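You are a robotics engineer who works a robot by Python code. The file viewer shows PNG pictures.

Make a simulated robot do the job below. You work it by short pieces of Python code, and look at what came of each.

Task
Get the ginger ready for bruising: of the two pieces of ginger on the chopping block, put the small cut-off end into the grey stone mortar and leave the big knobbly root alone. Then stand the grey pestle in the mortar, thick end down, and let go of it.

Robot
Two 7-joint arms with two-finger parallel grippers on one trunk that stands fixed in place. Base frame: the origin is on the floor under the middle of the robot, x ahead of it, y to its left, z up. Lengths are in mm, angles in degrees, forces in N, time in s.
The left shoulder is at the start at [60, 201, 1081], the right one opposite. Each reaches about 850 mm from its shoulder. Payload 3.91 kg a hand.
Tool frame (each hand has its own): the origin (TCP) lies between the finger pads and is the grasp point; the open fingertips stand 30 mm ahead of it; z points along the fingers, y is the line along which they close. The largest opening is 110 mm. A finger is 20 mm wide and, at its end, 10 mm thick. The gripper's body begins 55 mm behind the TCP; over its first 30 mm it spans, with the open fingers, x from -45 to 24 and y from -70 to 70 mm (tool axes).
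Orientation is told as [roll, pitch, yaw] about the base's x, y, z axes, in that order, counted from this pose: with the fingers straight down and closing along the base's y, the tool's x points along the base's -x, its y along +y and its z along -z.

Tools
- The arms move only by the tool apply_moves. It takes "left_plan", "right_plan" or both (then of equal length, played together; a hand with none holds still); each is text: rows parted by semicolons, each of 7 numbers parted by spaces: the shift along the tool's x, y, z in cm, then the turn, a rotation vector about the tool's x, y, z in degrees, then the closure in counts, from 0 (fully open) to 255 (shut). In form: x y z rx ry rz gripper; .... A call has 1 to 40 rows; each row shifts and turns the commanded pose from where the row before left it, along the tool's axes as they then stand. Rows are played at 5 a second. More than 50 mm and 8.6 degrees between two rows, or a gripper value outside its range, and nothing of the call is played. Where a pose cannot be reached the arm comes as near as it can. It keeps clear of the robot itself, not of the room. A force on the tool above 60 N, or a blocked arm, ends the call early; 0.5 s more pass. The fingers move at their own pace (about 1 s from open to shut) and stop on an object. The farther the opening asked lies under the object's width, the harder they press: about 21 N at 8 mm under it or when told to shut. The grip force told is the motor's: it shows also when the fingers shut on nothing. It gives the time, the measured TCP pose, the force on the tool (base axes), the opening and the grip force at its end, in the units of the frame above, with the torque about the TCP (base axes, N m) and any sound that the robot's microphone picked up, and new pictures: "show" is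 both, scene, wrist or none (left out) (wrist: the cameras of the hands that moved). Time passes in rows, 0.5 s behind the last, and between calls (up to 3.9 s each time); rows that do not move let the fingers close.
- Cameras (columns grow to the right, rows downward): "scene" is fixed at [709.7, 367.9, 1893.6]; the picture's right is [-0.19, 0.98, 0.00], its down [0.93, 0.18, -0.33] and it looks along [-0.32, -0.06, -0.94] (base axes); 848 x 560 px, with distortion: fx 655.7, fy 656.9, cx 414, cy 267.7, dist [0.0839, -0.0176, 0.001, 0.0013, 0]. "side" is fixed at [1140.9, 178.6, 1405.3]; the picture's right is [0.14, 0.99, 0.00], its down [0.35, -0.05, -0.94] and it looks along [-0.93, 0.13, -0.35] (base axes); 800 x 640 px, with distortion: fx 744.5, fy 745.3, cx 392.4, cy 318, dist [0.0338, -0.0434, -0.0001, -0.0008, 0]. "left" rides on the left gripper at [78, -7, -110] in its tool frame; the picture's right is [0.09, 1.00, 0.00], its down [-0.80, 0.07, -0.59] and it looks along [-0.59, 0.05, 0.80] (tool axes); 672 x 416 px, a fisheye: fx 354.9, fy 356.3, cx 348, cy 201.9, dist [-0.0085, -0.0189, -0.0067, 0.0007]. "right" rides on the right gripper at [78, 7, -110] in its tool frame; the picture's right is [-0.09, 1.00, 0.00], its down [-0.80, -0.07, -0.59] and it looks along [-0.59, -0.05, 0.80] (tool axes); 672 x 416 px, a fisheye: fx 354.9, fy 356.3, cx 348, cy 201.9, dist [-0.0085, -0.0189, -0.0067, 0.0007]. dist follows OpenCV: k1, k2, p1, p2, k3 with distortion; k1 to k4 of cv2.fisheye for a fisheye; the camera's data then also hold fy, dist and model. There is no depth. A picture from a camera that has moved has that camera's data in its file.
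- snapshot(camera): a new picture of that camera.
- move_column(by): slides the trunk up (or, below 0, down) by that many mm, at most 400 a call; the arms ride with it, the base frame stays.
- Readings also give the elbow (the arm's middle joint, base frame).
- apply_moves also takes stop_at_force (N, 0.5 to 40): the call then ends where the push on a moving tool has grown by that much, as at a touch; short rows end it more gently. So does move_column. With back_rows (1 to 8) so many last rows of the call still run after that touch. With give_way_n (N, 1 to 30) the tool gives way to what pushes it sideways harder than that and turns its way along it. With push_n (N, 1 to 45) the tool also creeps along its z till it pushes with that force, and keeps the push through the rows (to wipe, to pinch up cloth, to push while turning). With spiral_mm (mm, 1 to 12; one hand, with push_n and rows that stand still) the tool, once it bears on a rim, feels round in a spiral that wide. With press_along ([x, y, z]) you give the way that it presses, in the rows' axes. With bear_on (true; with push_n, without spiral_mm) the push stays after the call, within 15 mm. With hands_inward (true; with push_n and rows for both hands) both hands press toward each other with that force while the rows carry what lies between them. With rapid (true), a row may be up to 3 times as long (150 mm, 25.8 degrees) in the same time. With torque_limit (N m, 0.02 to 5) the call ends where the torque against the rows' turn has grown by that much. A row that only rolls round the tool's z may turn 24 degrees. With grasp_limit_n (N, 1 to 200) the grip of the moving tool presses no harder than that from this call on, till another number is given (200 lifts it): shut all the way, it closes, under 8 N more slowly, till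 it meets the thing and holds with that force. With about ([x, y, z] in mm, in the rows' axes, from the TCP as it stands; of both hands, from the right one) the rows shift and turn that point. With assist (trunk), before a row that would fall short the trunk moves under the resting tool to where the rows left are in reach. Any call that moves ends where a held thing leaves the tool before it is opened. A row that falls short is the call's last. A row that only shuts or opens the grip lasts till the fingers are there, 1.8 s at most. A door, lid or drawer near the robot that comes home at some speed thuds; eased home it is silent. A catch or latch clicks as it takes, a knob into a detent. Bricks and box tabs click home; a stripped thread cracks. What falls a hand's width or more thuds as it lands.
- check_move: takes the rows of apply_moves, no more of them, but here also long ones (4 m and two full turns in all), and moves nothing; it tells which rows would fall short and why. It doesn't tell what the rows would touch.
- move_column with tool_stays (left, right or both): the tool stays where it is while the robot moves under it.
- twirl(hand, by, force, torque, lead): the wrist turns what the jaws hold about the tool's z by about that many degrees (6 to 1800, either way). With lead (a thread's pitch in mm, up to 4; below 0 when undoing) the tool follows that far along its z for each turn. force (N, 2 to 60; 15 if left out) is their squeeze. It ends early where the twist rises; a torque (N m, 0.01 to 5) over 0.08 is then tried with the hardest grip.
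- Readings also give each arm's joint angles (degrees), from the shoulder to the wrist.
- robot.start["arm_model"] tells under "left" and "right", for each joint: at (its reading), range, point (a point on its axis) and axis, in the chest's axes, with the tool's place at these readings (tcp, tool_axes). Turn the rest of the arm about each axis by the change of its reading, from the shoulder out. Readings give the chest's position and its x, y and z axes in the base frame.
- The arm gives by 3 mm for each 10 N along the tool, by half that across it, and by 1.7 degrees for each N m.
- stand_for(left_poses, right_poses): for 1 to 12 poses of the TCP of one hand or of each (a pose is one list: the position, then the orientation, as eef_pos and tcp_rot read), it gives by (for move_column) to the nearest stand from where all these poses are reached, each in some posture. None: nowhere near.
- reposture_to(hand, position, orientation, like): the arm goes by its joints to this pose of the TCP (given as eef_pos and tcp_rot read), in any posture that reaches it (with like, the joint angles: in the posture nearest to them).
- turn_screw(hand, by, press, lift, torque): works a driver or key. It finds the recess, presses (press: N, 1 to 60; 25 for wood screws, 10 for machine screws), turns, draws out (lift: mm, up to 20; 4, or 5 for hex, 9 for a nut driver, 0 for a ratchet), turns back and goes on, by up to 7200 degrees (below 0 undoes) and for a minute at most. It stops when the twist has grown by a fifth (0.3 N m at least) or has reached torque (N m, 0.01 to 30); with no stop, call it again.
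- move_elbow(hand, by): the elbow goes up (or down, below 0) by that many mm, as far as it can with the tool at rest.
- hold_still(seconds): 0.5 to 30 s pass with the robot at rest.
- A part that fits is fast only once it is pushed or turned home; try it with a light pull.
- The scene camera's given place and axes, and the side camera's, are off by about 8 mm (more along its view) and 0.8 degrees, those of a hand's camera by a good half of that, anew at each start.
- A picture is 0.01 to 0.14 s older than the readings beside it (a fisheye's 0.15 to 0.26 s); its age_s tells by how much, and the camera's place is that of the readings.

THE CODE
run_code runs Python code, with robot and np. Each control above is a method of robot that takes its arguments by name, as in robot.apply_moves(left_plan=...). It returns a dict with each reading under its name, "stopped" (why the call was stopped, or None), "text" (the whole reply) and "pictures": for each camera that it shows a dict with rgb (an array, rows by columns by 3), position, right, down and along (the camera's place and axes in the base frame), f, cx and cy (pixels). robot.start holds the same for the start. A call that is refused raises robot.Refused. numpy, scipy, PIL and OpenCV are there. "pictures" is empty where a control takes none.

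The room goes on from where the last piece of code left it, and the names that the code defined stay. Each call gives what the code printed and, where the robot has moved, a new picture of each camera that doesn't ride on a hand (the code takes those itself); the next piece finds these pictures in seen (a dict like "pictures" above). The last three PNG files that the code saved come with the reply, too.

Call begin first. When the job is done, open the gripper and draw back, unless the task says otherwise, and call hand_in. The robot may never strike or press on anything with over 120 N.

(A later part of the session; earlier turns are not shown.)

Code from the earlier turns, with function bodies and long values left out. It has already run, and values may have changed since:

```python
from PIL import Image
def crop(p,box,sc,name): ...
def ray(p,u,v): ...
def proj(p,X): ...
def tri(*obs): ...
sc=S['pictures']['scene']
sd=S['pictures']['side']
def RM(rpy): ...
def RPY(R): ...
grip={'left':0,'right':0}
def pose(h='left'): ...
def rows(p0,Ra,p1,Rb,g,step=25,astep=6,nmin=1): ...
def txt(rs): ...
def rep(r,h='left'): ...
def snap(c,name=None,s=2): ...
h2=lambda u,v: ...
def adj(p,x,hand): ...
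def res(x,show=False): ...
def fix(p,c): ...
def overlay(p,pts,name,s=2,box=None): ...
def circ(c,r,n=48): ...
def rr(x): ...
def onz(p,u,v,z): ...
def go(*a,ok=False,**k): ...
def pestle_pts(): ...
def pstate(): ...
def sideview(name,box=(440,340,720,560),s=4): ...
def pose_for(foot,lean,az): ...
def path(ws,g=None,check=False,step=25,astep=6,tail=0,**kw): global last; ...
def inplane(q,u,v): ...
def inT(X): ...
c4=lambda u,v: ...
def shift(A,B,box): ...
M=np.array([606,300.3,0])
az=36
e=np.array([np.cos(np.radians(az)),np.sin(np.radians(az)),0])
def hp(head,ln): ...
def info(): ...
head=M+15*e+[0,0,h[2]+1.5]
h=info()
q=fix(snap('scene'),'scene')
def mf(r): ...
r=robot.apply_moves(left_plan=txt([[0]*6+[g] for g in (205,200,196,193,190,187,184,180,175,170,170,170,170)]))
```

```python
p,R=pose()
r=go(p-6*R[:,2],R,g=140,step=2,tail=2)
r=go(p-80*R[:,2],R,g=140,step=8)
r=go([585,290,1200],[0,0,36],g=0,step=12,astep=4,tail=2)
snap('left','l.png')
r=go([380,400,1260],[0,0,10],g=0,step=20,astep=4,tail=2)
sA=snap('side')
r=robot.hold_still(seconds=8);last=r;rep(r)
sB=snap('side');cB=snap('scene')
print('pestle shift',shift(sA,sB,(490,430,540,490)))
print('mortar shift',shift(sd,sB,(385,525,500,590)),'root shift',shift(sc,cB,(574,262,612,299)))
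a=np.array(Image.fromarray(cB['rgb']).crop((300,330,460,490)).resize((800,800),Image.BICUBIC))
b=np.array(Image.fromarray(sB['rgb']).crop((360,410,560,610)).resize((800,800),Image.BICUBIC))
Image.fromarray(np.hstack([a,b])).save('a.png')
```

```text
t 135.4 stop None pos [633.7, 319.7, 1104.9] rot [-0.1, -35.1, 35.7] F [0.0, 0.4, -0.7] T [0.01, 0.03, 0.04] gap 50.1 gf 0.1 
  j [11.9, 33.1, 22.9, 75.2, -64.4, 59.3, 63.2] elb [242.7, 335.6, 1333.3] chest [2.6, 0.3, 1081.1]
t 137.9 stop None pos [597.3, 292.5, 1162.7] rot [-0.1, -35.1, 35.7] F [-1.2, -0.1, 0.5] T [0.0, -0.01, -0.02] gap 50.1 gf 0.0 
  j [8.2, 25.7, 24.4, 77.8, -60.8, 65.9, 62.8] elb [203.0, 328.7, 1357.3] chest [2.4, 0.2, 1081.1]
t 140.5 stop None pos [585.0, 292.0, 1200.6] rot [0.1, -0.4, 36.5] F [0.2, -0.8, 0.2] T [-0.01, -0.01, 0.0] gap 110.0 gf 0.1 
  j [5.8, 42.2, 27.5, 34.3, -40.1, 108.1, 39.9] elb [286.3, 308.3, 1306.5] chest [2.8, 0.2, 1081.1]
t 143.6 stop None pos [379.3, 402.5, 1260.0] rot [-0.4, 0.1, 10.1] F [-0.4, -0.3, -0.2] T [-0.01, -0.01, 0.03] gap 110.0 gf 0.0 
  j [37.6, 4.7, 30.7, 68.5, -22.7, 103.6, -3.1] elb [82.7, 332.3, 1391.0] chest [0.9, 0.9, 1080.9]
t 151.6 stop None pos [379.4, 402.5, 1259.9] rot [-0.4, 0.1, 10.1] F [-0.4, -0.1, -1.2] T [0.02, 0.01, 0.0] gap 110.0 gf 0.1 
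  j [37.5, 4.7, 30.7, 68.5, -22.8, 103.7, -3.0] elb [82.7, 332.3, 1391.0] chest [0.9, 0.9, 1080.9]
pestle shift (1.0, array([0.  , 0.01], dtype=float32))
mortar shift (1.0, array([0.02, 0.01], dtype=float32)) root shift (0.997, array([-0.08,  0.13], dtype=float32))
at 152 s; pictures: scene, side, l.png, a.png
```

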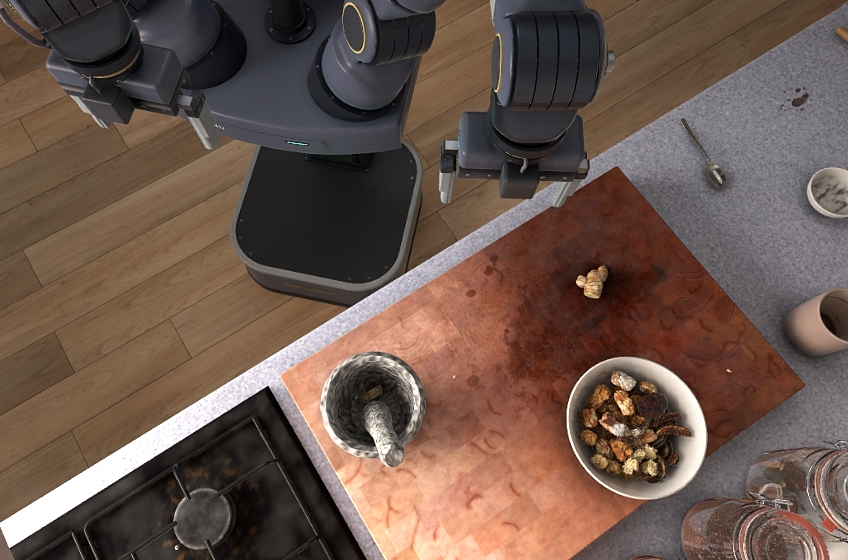

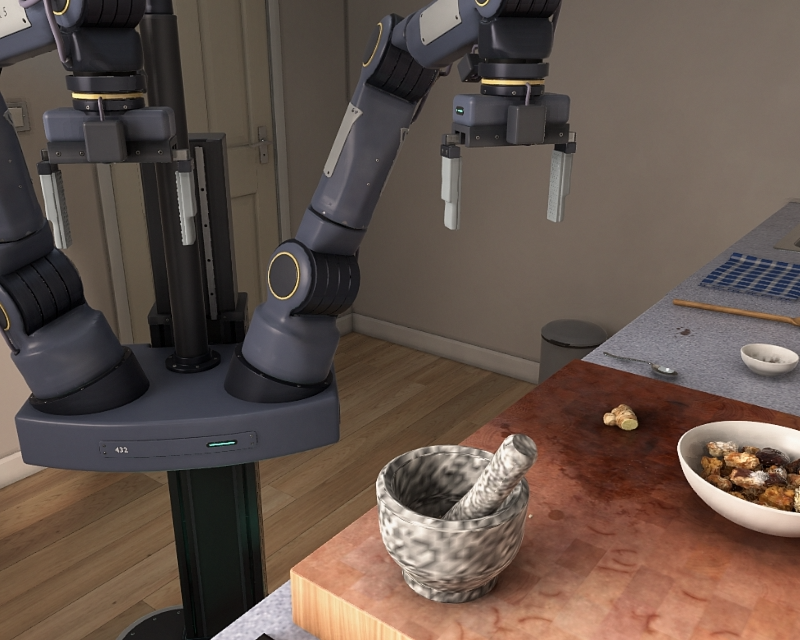

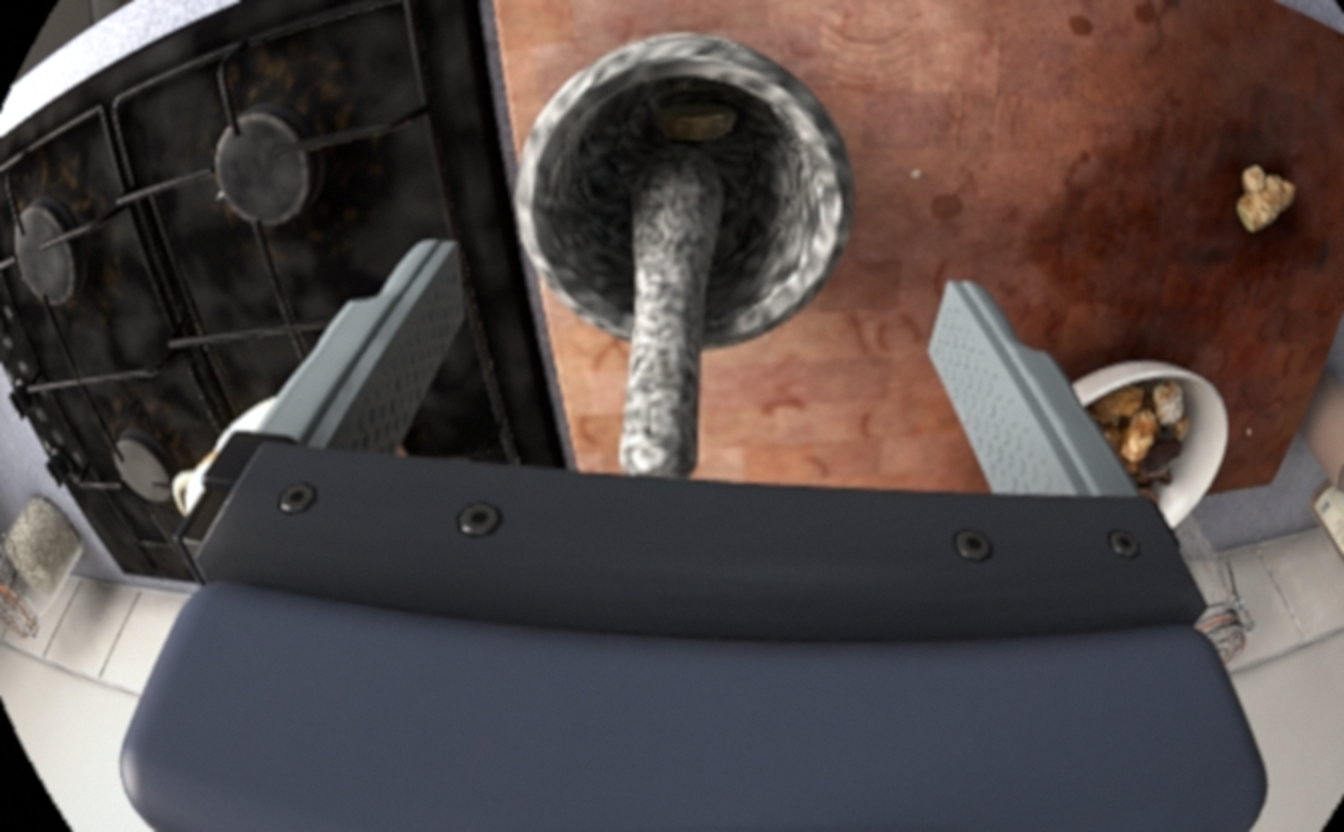

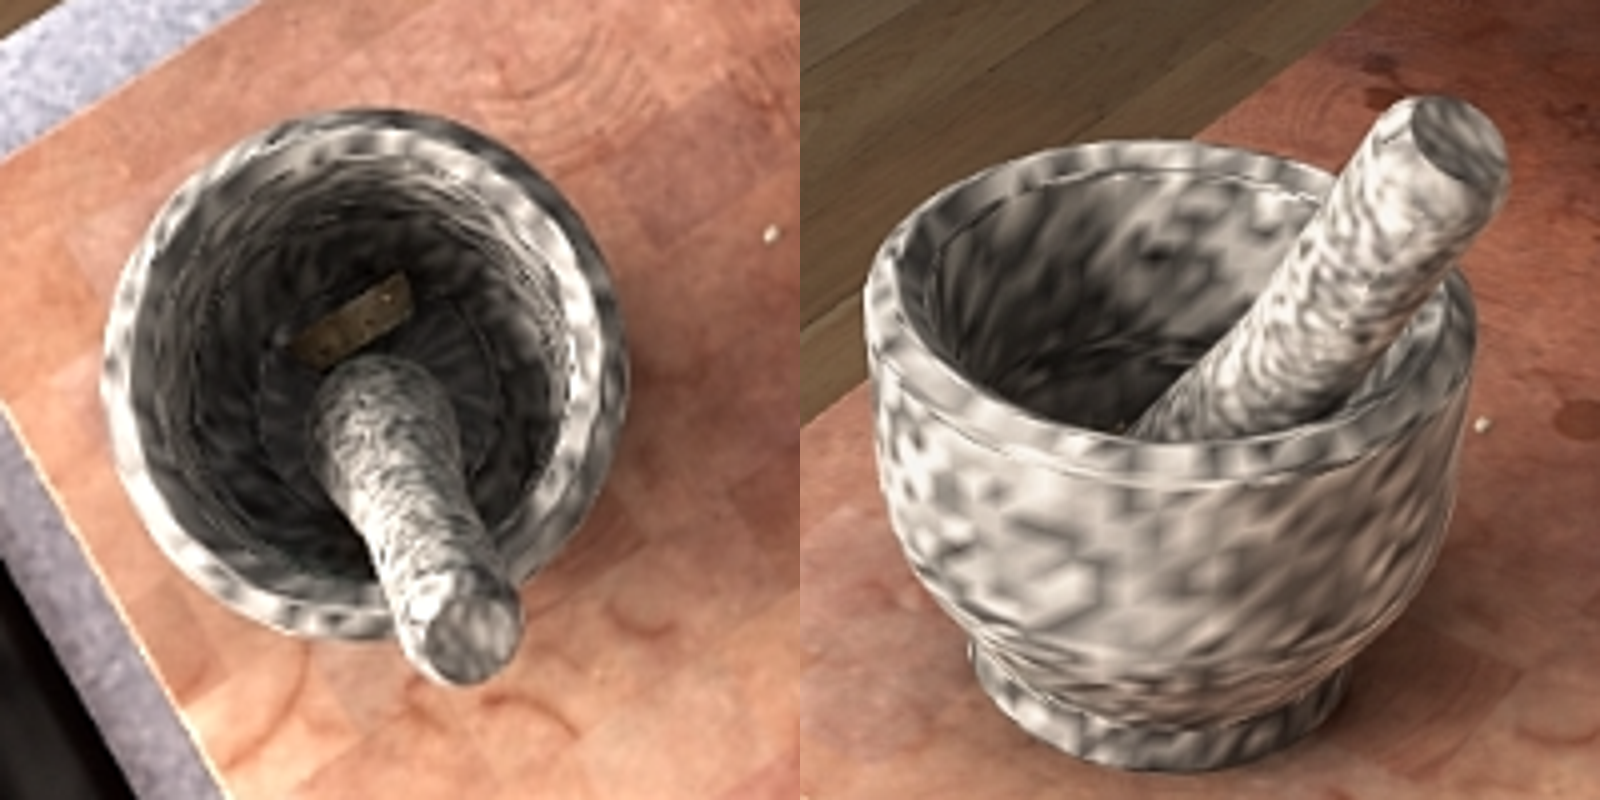

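Request:
hand_in()

```text
Handed in.
```

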